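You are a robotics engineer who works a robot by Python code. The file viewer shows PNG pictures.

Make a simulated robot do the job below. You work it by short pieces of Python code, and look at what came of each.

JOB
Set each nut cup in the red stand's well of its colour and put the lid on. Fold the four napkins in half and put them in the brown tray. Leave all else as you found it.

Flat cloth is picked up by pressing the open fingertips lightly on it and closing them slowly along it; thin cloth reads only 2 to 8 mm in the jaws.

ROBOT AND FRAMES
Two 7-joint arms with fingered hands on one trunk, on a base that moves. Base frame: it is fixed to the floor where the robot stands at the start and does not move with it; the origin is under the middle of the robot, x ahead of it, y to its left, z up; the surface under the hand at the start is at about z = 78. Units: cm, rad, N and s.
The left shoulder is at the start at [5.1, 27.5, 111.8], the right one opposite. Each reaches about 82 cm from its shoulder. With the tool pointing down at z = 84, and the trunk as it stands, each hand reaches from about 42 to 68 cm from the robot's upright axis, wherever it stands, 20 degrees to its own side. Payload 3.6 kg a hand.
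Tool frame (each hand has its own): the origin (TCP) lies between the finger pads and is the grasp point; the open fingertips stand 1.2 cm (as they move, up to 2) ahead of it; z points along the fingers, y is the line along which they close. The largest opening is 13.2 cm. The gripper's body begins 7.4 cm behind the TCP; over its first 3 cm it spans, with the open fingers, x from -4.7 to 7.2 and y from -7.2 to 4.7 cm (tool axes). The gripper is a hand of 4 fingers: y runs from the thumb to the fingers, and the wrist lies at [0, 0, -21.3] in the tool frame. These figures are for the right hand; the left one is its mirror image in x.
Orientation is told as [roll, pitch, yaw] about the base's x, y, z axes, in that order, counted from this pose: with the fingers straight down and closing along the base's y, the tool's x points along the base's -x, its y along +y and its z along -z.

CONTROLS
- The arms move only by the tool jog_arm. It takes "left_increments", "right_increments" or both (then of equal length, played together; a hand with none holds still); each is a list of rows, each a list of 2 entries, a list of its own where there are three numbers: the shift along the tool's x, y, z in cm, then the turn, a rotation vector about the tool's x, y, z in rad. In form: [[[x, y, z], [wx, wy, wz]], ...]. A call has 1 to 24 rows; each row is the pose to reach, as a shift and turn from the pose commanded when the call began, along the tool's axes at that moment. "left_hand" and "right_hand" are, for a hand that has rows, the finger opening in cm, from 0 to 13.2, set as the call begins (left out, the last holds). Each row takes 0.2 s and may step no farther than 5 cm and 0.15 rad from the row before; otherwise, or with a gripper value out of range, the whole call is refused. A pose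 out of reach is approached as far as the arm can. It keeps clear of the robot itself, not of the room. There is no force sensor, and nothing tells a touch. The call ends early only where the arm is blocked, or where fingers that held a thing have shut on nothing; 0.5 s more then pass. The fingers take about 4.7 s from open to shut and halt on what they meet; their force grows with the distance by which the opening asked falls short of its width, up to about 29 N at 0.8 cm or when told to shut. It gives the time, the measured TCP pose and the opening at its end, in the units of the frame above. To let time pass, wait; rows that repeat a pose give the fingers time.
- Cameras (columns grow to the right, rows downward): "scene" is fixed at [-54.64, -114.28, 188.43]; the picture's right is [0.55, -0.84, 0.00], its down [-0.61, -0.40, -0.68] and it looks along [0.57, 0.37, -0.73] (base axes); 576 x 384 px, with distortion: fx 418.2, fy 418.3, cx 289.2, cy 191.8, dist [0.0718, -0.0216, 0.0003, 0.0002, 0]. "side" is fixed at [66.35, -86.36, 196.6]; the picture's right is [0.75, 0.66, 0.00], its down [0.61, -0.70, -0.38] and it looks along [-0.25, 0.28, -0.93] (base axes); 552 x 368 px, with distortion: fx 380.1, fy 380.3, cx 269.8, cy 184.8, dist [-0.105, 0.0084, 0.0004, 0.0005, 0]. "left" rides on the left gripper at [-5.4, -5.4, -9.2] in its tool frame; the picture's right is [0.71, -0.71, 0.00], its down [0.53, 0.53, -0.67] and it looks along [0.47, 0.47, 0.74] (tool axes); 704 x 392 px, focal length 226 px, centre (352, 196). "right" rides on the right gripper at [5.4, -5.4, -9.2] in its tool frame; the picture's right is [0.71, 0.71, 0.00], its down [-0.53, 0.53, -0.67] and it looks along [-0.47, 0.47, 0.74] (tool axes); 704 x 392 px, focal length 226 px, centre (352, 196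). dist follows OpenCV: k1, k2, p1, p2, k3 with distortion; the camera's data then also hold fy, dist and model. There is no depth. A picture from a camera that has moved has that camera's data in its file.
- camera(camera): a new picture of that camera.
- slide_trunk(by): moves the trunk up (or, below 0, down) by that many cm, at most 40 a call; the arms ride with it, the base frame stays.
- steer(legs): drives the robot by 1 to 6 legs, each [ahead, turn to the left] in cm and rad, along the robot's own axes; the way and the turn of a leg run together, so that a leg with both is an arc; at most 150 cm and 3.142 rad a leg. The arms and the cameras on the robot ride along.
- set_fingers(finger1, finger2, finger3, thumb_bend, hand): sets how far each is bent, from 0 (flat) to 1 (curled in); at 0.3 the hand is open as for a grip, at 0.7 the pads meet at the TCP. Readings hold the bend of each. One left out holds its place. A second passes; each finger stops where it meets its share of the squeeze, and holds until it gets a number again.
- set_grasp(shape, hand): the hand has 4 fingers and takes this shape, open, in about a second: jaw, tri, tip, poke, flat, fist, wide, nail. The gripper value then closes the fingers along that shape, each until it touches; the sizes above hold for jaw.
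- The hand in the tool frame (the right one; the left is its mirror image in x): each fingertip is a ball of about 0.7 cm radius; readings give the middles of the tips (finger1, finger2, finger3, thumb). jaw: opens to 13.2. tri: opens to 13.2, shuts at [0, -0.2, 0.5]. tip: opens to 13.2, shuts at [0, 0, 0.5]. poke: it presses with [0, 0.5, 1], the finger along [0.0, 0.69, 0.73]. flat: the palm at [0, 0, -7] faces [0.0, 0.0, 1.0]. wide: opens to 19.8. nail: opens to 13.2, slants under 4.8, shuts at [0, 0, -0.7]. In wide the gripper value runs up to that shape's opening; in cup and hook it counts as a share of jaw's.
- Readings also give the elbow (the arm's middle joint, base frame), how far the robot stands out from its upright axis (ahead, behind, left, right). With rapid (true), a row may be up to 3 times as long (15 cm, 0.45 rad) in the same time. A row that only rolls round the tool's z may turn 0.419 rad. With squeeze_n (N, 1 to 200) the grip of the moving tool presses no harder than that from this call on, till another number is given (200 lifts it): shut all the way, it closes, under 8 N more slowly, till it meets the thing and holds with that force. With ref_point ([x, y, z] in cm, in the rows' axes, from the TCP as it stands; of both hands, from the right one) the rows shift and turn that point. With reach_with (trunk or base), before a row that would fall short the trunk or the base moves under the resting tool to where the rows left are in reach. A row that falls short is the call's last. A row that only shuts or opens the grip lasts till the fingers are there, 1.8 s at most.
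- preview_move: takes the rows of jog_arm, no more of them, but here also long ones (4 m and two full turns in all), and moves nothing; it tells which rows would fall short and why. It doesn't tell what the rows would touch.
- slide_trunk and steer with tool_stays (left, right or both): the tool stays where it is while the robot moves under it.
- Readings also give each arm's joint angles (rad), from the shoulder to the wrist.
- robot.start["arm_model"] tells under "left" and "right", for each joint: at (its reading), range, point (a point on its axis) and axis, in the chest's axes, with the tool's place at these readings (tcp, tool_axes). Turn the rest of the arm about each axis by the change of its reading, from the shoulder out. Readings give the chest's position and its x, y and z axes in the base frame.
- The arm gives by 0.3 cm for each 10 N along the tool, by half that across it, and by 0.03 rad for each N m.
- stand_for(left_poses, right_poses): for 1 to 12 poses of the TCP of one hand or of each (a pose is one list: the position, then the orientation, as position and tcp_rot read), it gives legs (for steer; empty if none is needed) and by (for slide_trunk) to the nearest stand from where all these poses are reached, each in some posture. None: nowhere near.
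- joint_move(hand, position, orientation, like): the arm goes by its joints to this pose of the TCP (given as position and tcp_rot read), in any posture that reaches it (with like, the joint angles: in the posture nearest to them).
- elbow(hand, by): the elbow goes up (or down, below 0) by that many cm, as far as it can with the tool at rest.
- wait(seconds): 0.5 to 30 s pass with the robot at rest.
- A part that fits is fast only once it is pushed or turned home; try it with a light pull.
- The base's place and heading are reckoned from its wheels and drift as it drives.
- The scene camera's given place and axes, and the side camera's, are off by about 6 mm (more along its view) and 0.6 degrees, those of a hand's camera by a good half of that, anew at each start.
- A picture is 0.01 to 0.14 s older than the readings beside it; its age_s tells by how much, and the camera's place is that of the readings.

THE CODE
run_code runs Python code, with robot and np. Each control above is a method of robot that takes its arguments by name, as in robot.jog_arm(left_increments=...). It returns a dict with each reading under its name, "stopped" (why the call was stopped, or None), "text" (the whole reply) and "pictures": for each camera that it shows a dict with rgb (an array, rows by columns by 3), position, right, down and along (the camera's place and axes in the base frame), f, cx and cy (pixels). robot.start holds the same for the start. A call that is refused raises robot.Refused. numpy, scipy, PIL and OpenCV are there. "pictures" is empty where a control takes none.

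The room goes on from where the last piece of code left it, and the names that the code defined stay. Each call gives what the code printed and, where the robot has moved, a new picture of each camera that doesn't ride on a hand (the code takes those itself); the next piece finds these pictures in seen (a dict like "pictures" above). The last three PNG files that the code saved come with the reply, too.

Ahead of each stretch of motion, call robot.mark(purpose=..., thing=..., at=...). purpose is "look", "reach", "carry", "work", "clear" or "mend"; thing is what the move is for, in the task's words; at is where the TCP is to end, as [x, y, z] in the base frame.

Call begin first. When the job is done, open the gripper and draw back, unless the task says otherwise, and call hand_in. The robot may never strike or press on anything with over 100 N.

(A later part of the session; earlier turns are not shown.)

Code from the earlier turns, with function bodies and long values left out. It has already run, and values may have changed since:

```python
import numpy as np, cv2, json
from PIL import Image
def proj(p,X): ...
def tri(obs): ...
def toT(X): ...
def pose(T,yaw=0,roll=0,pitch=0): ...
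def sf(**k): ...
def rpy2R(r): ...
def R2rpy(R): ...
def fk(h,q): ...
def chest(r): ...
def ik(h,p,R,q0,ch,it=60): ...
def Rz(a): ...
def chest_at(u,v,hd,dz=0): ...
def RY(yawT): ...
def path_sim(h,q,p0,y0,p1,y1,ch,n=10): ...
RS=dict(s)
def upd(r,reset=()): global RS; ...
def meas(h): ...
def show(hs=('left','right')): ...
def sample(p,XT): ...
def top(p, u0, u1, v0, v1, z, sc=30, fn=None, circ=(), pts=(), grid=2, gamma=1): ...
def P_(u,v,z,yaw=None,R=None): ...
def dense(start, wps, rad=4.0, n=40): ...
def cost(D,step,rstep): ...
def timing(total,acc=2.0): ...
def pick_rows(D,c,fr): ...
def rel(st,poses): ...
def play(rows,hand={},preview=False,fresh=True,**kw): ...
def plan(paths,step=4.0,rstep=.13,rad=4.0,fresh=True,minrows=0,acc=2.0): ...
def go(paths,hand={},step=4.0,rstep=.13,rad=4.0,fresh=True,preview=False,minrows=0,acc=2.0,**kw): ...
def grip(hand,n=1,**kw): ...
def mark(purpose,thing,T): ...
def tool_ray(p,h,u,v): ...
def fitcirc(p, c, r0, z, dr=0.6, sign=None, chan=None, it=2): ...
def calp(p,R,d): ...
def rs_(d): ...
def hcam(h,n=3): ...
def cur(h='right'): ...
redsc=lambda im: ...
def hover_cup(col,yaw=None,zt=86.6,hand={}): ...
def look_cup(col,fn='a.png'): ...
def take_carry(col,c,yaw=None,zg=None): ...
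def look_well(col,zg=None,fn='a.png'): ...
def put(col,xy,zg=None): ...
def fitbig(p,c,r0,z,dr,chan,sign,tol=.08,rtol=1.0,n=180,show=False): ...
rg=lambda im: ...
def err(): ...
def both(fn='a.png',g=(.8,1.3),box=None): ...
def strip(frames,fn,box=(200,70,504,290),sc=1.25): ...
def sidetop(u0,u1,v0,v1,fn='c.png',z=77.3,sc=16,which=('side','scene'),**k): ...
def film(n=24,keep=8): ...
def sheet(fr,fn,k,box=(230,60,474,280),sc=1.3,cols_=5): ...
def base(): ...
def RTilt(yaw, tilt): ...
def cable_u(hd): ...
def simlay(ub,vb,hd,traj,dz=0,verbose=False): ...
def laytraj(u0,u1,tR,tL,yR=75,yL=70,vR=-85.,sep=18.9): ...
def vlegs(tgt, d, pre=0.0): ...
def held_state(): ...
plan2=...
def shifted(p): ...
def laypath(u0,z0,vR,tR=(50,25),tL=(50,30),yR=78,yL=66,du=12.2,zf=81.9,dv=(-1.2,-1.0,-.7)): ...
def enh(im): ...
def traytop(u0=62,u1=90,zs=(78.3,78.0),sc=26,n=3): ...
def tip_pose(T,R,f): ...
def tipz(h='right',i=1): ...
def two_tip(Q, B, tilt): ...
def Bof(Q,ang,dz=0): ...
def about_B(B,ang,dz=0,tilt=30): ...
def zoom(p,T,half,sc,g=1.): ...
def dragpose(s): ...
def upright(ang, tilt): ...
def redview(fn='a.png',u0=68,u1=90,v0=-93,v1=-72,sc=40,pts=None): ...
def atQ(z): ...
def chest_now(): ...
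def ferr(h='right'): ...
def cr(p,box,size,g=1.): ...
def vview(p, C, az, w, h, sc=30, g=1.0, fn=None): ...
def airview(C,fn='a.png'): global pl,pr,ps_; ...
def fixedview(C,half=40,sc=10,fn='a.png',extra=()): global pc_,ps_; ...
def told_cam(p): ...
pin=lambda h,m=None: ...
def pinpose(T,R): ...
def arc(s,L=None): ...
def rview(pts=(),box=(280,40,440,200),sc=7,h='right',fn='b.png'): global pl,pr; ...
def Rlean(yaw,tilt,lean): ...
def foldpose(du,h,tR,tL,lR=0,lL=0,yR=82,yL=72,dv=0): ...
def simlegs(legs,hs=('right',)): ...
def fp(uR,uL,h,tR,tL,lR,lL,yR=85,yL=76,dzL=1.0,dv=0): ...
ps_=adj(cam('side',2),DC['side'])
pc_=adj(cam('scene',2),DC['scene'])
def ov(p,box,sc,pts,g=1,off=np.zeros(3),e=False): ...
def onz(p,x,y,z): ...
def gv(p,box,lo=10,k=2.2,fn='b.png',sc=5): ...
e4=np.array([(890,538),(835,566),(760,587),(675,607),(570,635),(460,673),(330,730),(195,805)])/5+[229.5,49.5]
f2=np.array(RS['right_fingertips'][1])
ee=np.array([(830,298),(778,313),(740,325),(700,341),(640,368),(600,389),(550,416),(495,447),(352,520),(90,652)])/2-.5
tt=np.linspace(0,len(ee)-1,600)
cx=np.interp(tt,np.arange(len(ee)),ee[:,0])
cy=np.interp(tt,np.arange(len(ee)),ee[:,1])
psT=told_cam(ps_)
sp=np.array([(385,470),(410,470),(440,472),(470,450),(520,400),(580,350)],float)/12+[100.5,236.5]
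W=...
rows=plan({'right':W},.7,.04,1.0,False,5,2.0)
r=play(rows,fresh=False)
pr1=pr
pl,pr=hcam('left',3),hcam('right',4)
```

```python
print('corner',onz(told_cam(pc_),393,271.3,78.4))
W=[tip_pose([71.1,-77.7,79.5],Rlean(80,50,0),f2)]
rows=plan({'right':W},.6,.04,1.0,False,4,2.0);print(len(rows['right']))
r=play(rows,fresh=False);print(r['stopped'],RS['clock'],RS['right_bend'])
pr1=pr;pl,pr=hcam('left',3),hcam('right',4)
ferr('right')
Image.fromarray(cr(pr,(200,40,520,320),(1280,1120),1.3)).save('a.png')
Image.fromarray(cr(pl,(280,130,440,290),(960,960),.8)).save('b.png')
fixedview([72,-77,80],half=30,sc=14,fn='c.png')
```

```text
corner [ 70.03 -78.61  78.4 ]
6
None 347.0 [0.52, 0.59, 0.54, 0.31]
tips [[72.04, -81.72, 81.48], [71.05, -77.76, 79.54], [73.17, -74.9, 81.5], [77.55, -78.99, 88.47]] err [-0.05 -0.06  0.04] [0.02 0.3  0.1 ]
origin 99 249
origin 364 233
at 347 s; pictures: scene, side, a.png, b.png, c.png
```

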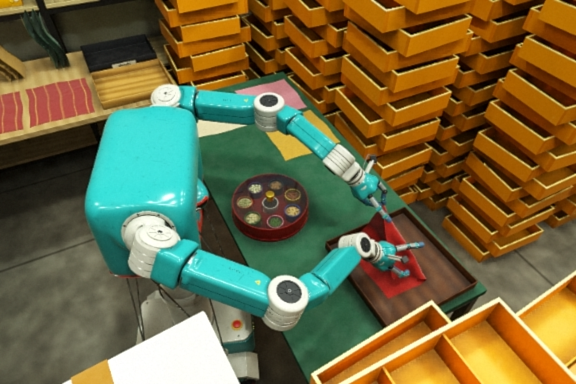

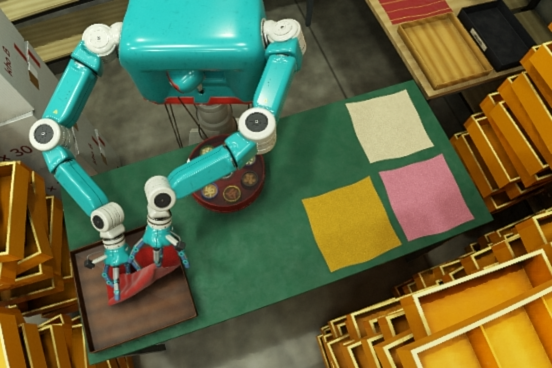

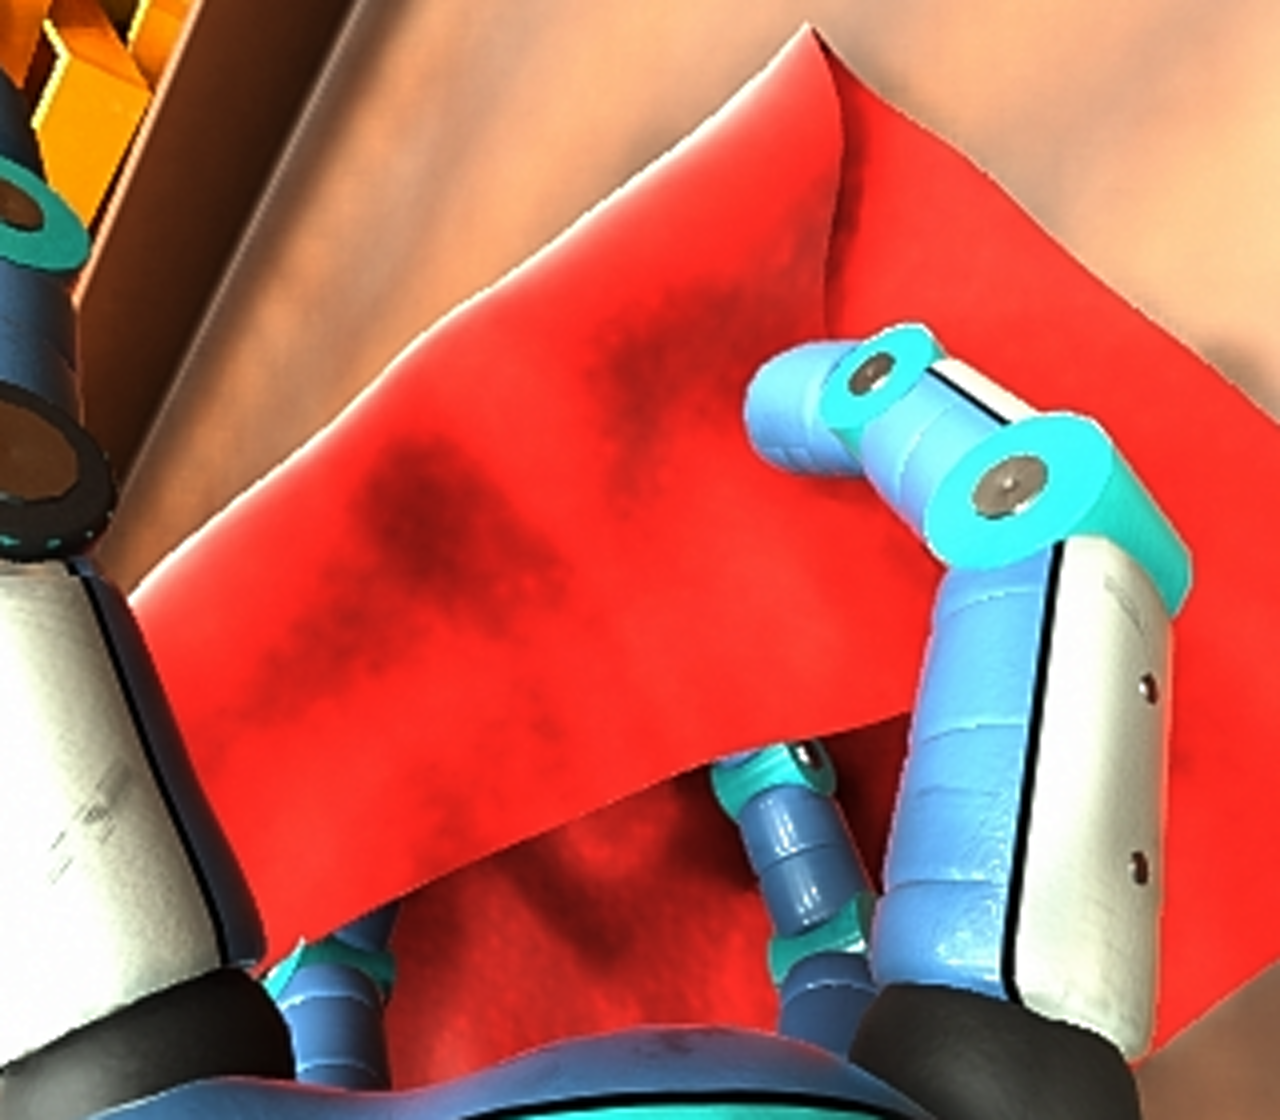

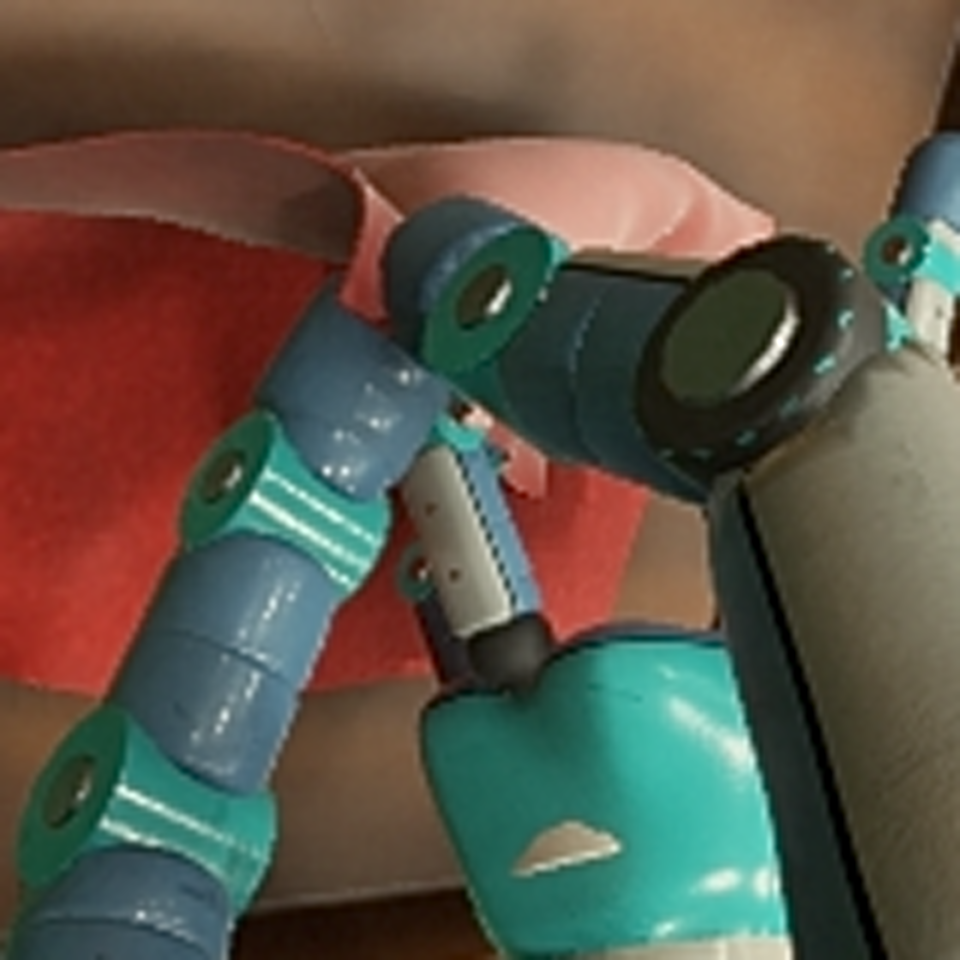

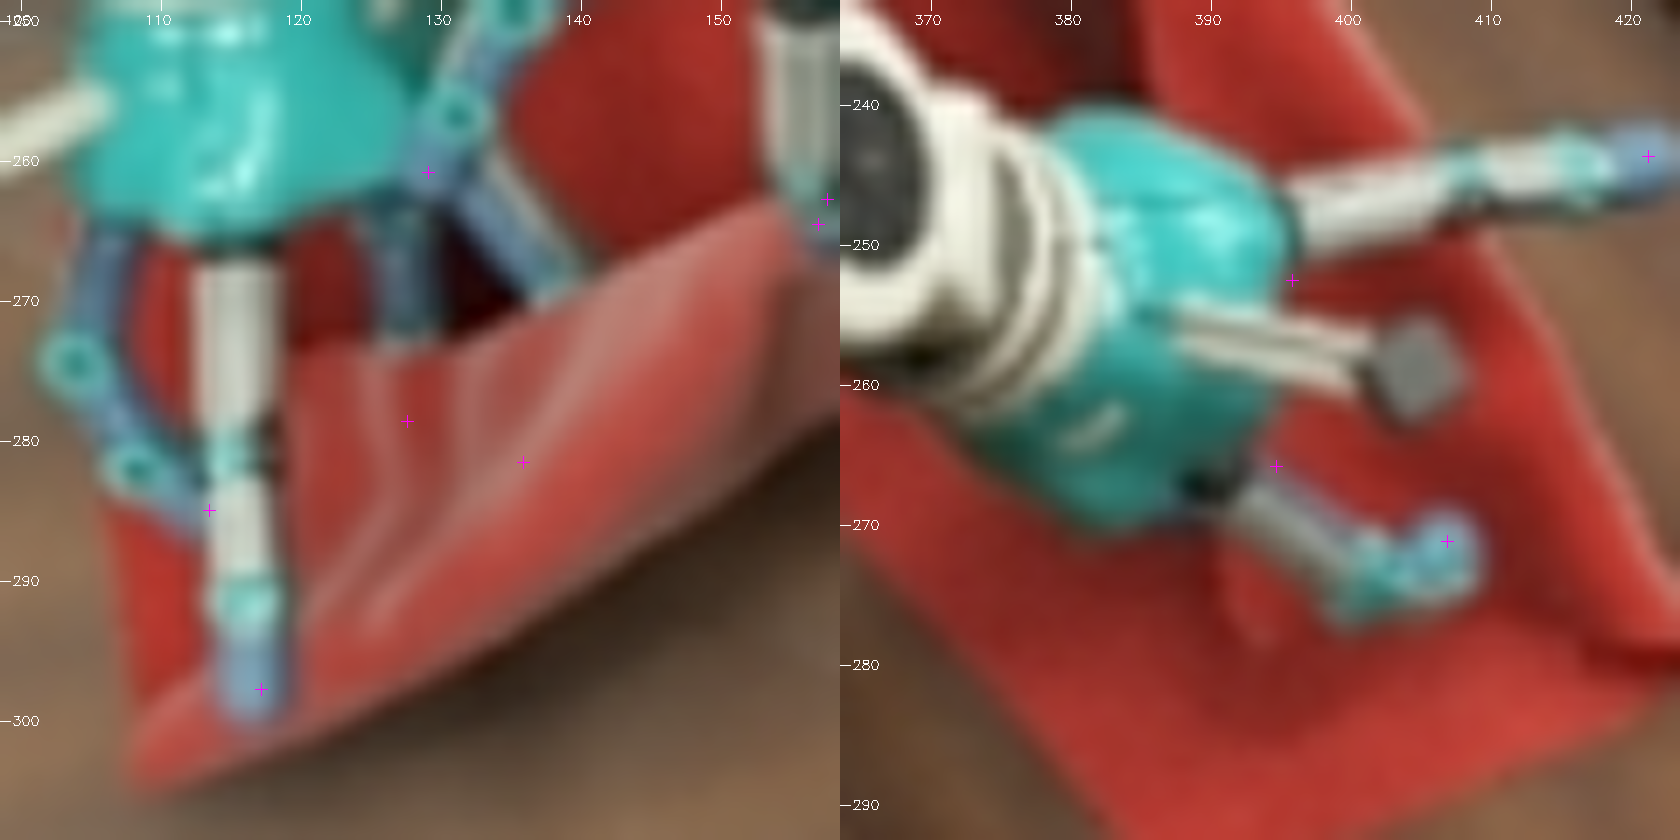

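```python
X,e=tri([(pl,370.0,212.5),(told_cam(pc_),393.8,278.3)]);print(toT(X),e)
for q in [(910,712),(780,742),(700,765),(500,850),(300,940)]:
    x,y=q[0]/4+199.5,q[1]/4+39.5;print(q,[onz(pr,x,y,z)[:2].round(1).tolist() for z in(79,80,81,82,83)])
for q in [(828,330),(842,130),(808,22)]:
    x,y=q[0]/4+199.5,q[1]/4+39.5;print(q,[onz(pr,x,y,z)[:2].round(1).tolist() for z in(78.4,79)])
print(np.linalg.norm(toT(X)-pin('left')),np.linalg.norm(tipz('right',1)-pin('left')))
```

```text
[ 68.57 -80.92  78.88] [0.07, 0.07]
(910, 712) [[68.8, -79.4], [68.8, -79.7], [68.7, -80.0], [68.6, -80.2], [68.5, -80.5]]
(780, 742) [[69.7, -77.6], [69.6, -78.0], [69.4, -78.4], [69.3, -78.8], [69.1, -79.2]]
(700, 765) [[70.3, -76.2], [70.1, -76.7], [69.9, -77.3], [69.7, -77.8], [69.5, -78.3]]
(500, 850) [[71.7, -71.8], [71.4, -72.6], [71.1, -73.5], [70.8, -74.3], [70.5, -75.2]]
(300, 940) [[73.5, -65.6], [73.1, -66.9], [72.6, -68.2], [72.2, -69.6], [71.8, -70.9]]
(828, 330) [[74.0, -82.3], [73.8, -82.3]]
(842, 130) [[76.1, -84.5], [75.7, -84.4]]
(808, 22) [[77.8, -85.3], [77.3, -85.2]]
22.61732735031475 19.555728274291347
at 347 s; pictures: none, as the robot has not moved
```

```python
r=upd(robot.set_fingers(hand='right',thumb_bend=.58))
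W=[tip_pose([70.9,-79.5,79.7],Rlean(80,50,0),f2)]
rows=plan({'right':W},.4,.04,1.0,False,4,2.0);print(len(rows['right']))
r=play(rows,fresh=False);print(r['stopped'],RS['clock'],RS['right_bend'])
pr1=pr;pl,pr=hcam('left',3),hcam('right',4)
ferr('right')
Image.fromarray(cr(pr,(200,40,520,320),(1280,1120),1.3)).save('a.png')
Image.fromarray(cr(pl,(280,130,440,290),(960,960),.8)).save('b.png')
fixedview([72,-77,80],half=30,sc=14,fn='c.png')
```

```text
7
None 350.0 [0.52, 0.59, 0.54, 0.56]
tips [[71.86, -83.48, 81.59], [70.83, -79.52, 79.66], [72.94, -76.65, 81.62], [74.22, -80.08, 83.73]] err [-0.06 -0.02 -0.04] [-0.21 -0.04 -0.03]
origin 99 249
origin 364 233
at 350 s; pictures: scene, side, a.png, b.png, c.png
```

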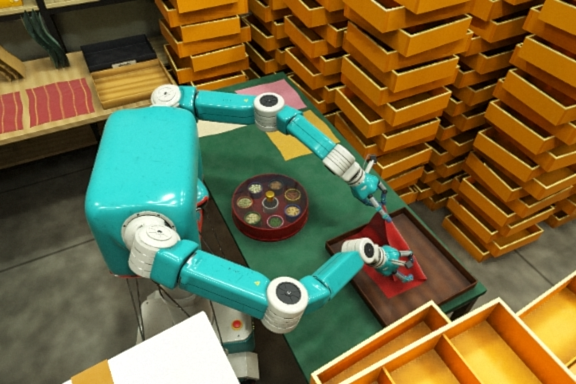

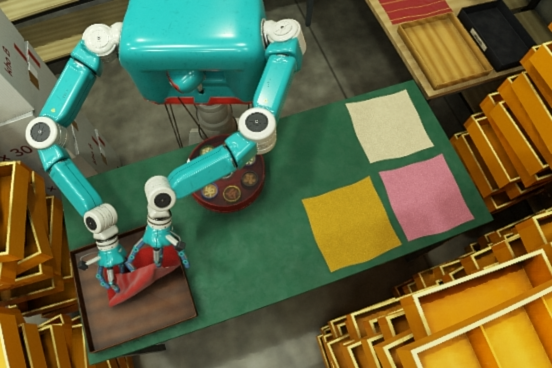

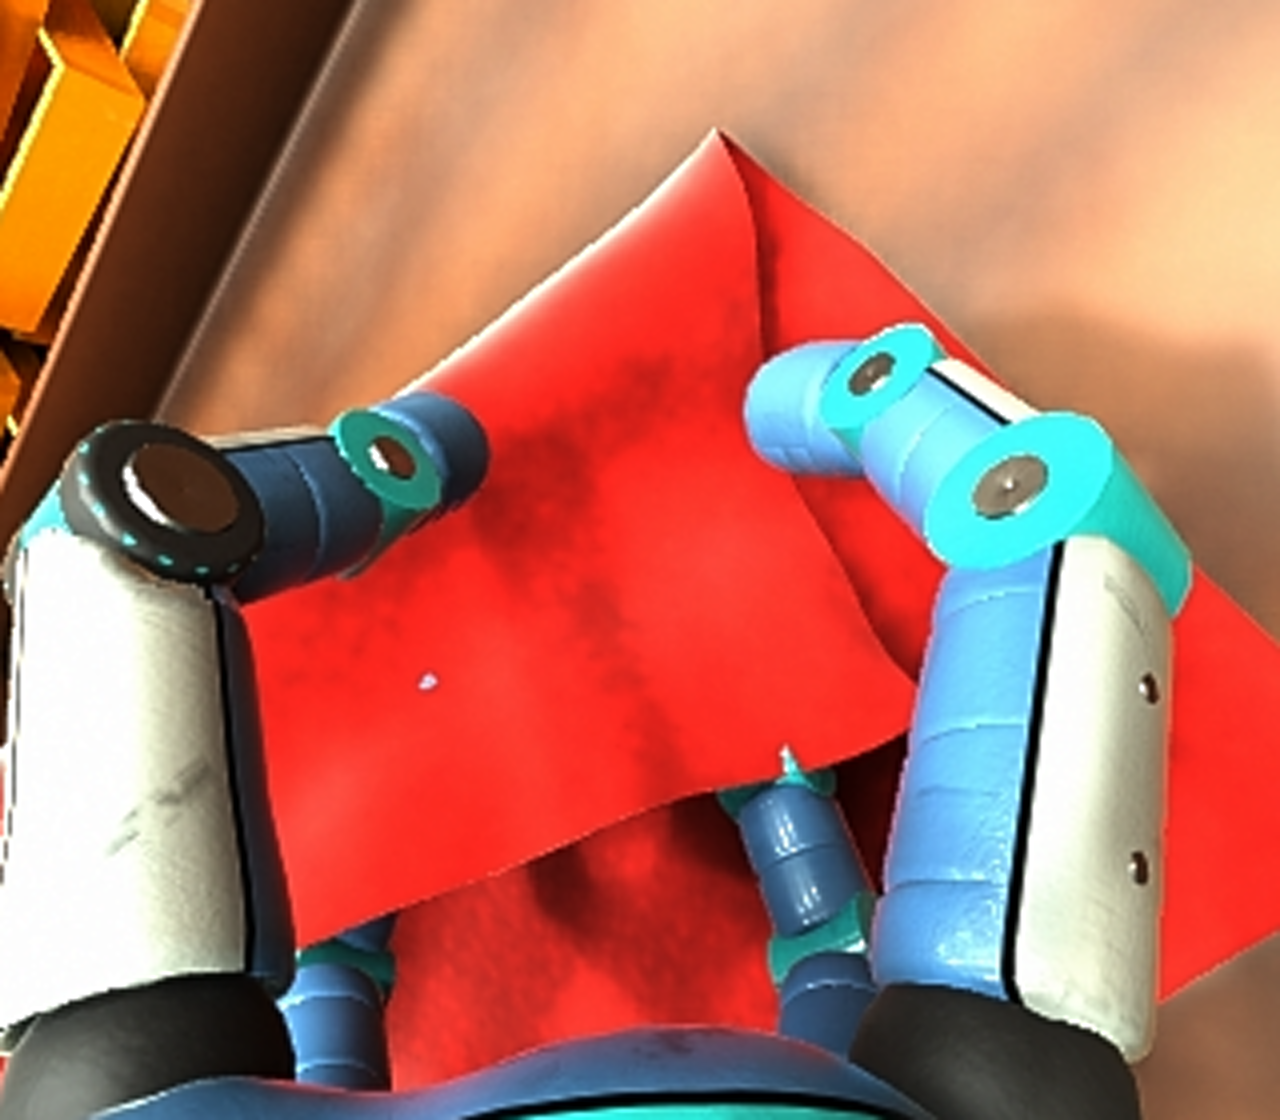

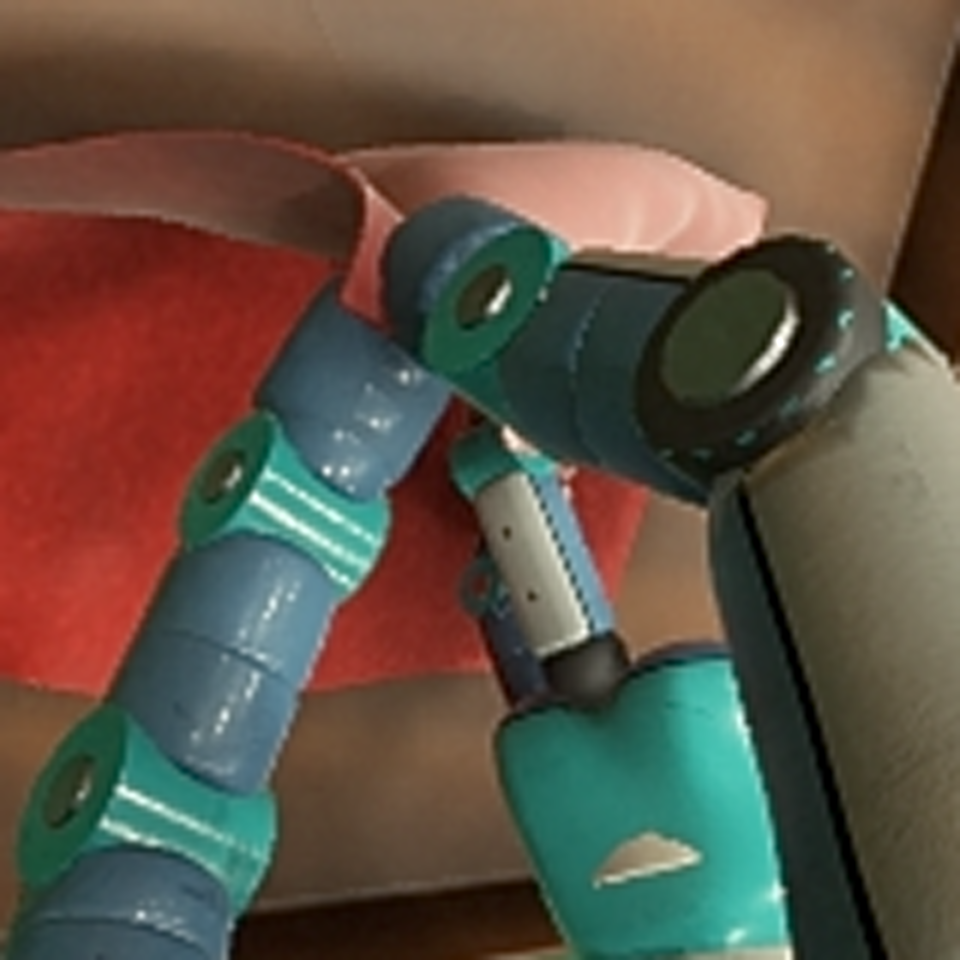

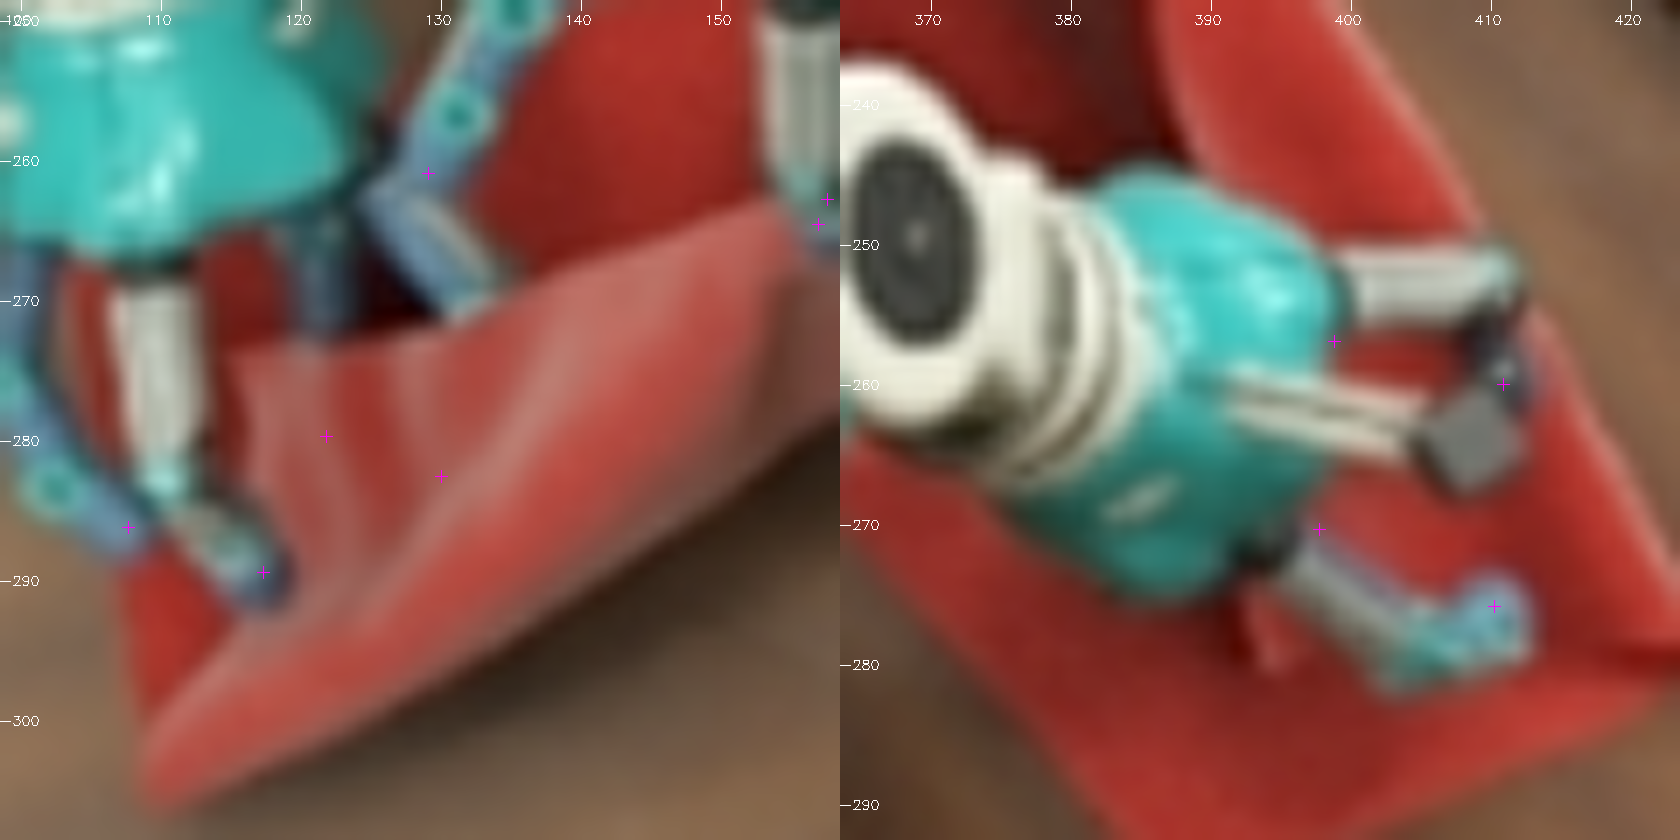

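```python
W=[tip_pose([70.1,-79.6,79.6],Rlean(80,50,0),f2)]
rows=plan({'right':W},.4,.04,1.0,False,2,2.0)
r=play(rows,fresh=False)
r=upd(robot.set_fingers(hand='right',thumb_bend=.85,finger2=.85));print(RS['clock'],RS['right_bend'],RS['right_fingertips'])
r=upd(robot.wait(seconds=1.2));print(RS['clock'],RS['right_bend'],RS['right_fingertips'],RS['right_width'])
pr1=pr;pl,pr=hcam('left',3),hcam('right',4)
ferr('right')
Image.fromarray(cr(pr,(200,40,520,320),(1280,1120),1.3)).save('a.png')
fixedview([72,-77,80],half=30,sc=14,fn='c.png')
```

```text
352.5 [0.52, 0.72, 0.54, 0.68] [[3.67, -0.01, 0.61], [-0.02, 0.78, -0.16], [-3.25, 0.04, 0.51], [-0.02, -0.43, 0.08]]
353.8 [0.52, 0.7, 0.54, 0.75] [[3.67, -0.01, 0.61], [-0.04, 1.22, -0.21], [-3.25, 0.04, 0.51], [-0.02, -0.02, 0.18]] 2.21
tips [[71.07, -83.56, 81.52], [70.31, -79.66, 81.11], [72.16, -76.72, 81.55], [71.39, -79.87, 81.81]] err [-0.05  0.01 -0.01] [-0.21 -0.04 -0.03]
origin 99 249
origin 364 233
at 354 s; pictures: scene, side, a.png, c.png
```

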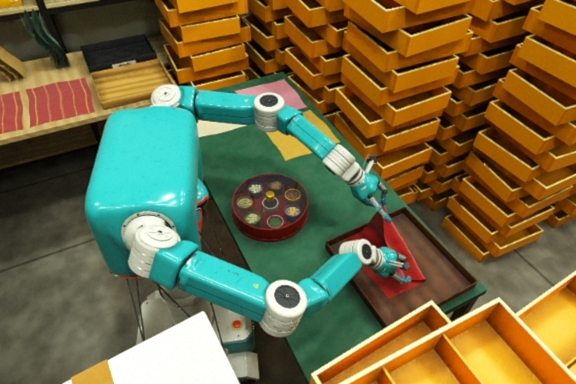

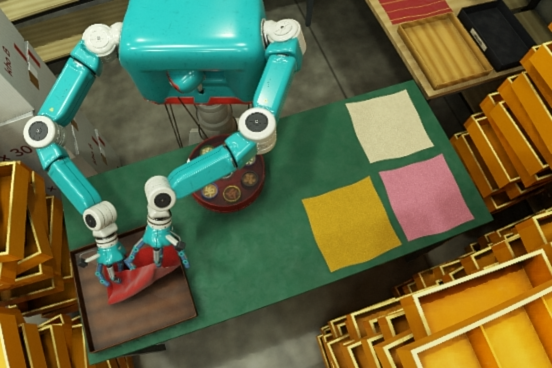

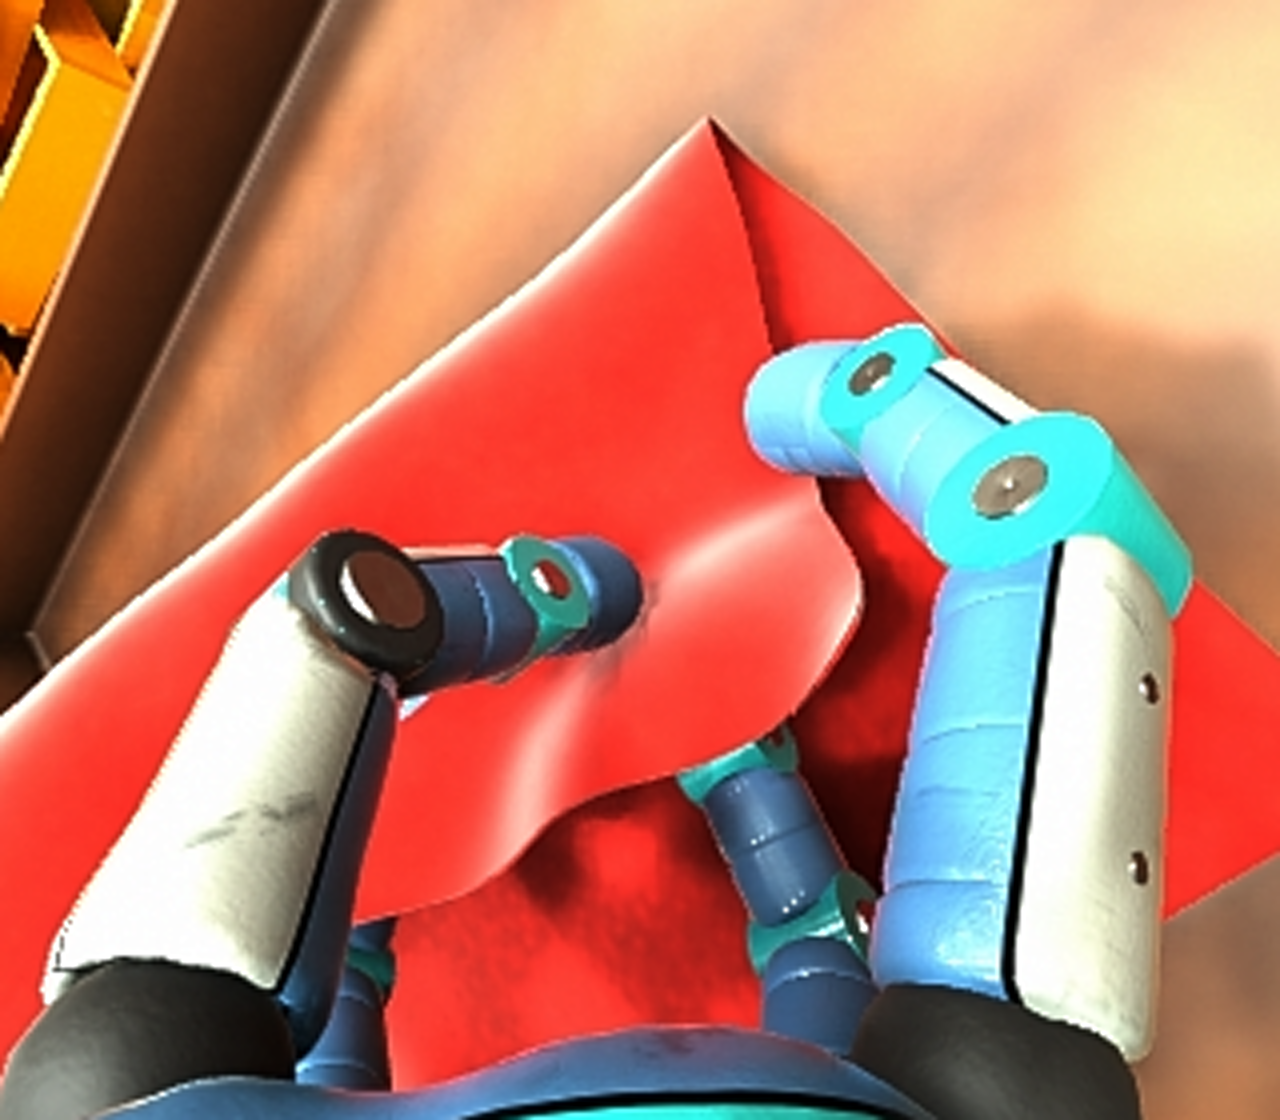

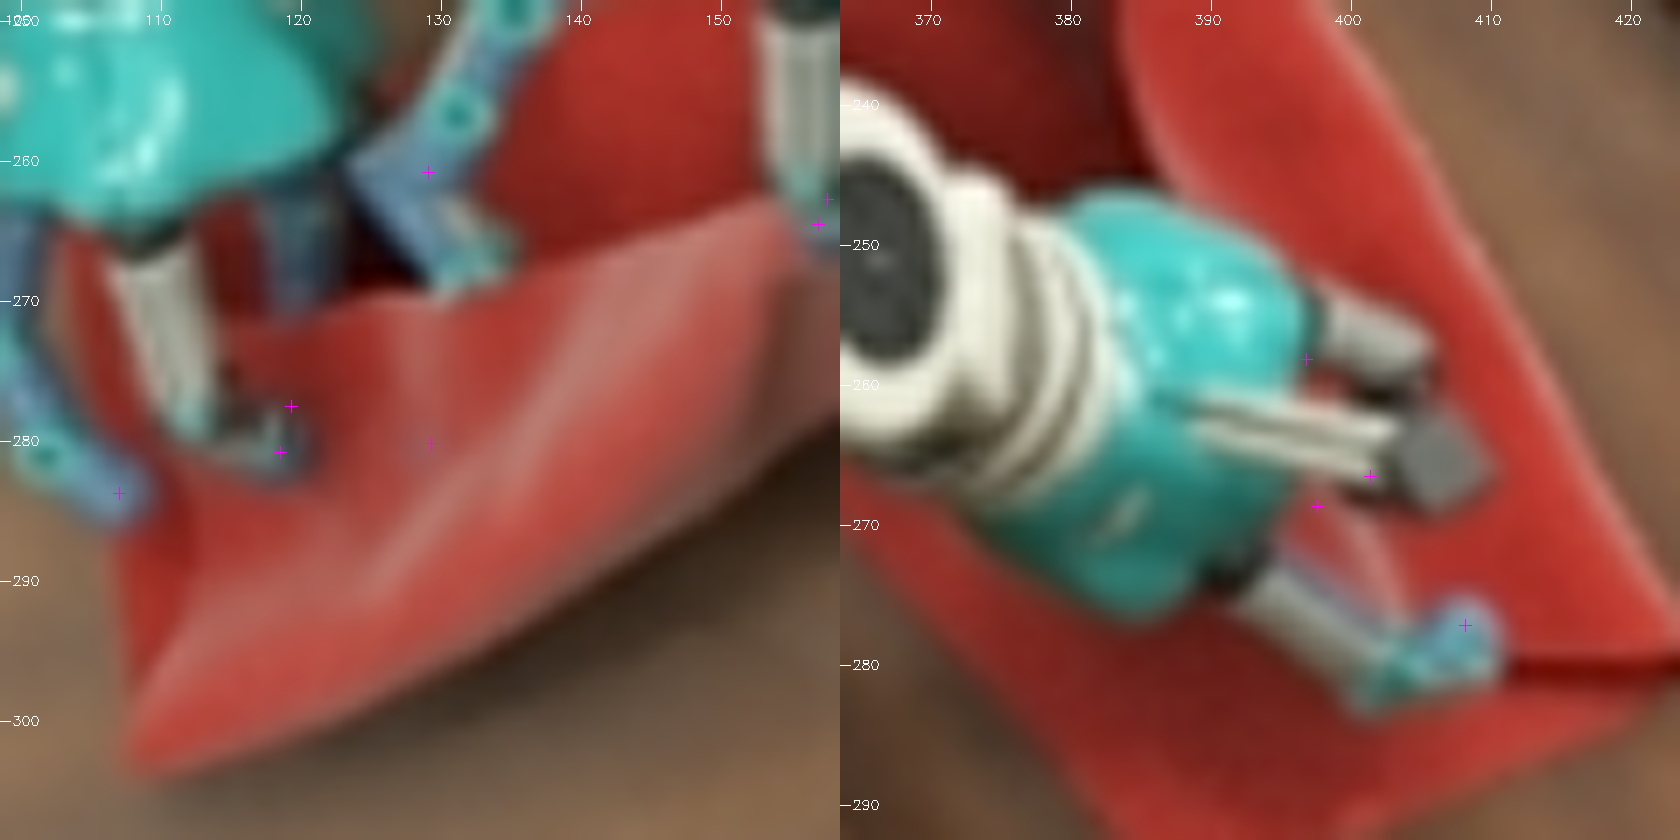

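```python
pR=np.array([0,.6,0.])
def fp2(R_,L_,tR,tL,yR=85,yL=78,lR=0,lL=12): return {'right':tip_pose(R_,Rlean(yR,tR,-lR),pR),'left':pinpose(L_,Rlean(yL,tL,lL))}
w1=fp2([71.6,-81.3,84.3],[73,-64.6,91.3],46,40,yR=82,yL=77)
w2=fp2([71.0,-83.7,86.0],[71.0,-64.3,87.6],40,36)
b=base();print(simlay(b[0],b[1],b[2],{h:[w[h] for w in (w1,w2)] for h in('left','right')},verbose=True))
rows=plan2({h:[w[h] for w in (w1,w2)] for h in('left','right')},step=1.0,rad=3,fresh=False,acc=2)
print([round(float(np.linalg.norm((a[0]+a[1]@pR)-(c[0]+c[1]@[0,0,.5]))),1) for a,c in zip(rows['right'],rows['left'])])
r=play(rows,preview=True,fresh=False)
if 'every row' in r['text']:
    mark('work','red napkin: fold it in half in the brown tray',toT(w2['right'][0]))
    r=play(rows,fresh=False);print(r['stopped'],RS['right_bend'],RS['left_width'])
    ps=traytop(56,84,zs=(78.1,78.0),sc=24);pl,pr=ps
    both('b.png')
    fixedview([70,-75,80],half=45,sc=9,fn='c.png')
```

```text
right [ 72.01 -81.36  84.73] 0.0 [ 1.33  0.78 -1.39  1.2  -2.17  0.66  0.82] [ 29.59 -85.82 106.67]
right [ 71.46 -83.74  86.39] 0.0 [ 1.38  0.8  -1.38  1.1  -1.84  0.72  0.48] [ 29.66 -86.01 108.38]
left [ 72.72 -64.43  91.67] 0.0 [ 1.63  0.13 -1.33  0.84 -2.16  1.03  1.24] [ 51.71 -29.67 109.79]
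left [ 70.74 -64.14  88.  ] 0.0 [ 1.58  0.11 -1.34  0.86 -2.15  1.05  1.28] [ 51.53 -29.68 108.11]
{'right': (np.float64(0.0), array([1.2, 1.1]), np.float64(-86.0)), 'left': (np.float64(0.0), array([0.84, 0.86]), np.float64(-29.7))}
[19.5, 19.0, 18.6, 18.4, 18.4, 18.6, 18.9, 19.3, 19.5]
every row is in reach
None [0.52, 0.7, 0.54, 0.74] 0.0
origin 89 225
origin 340 216
at 356 s; pictures: scene, side, a.png, b.png, c.png
```

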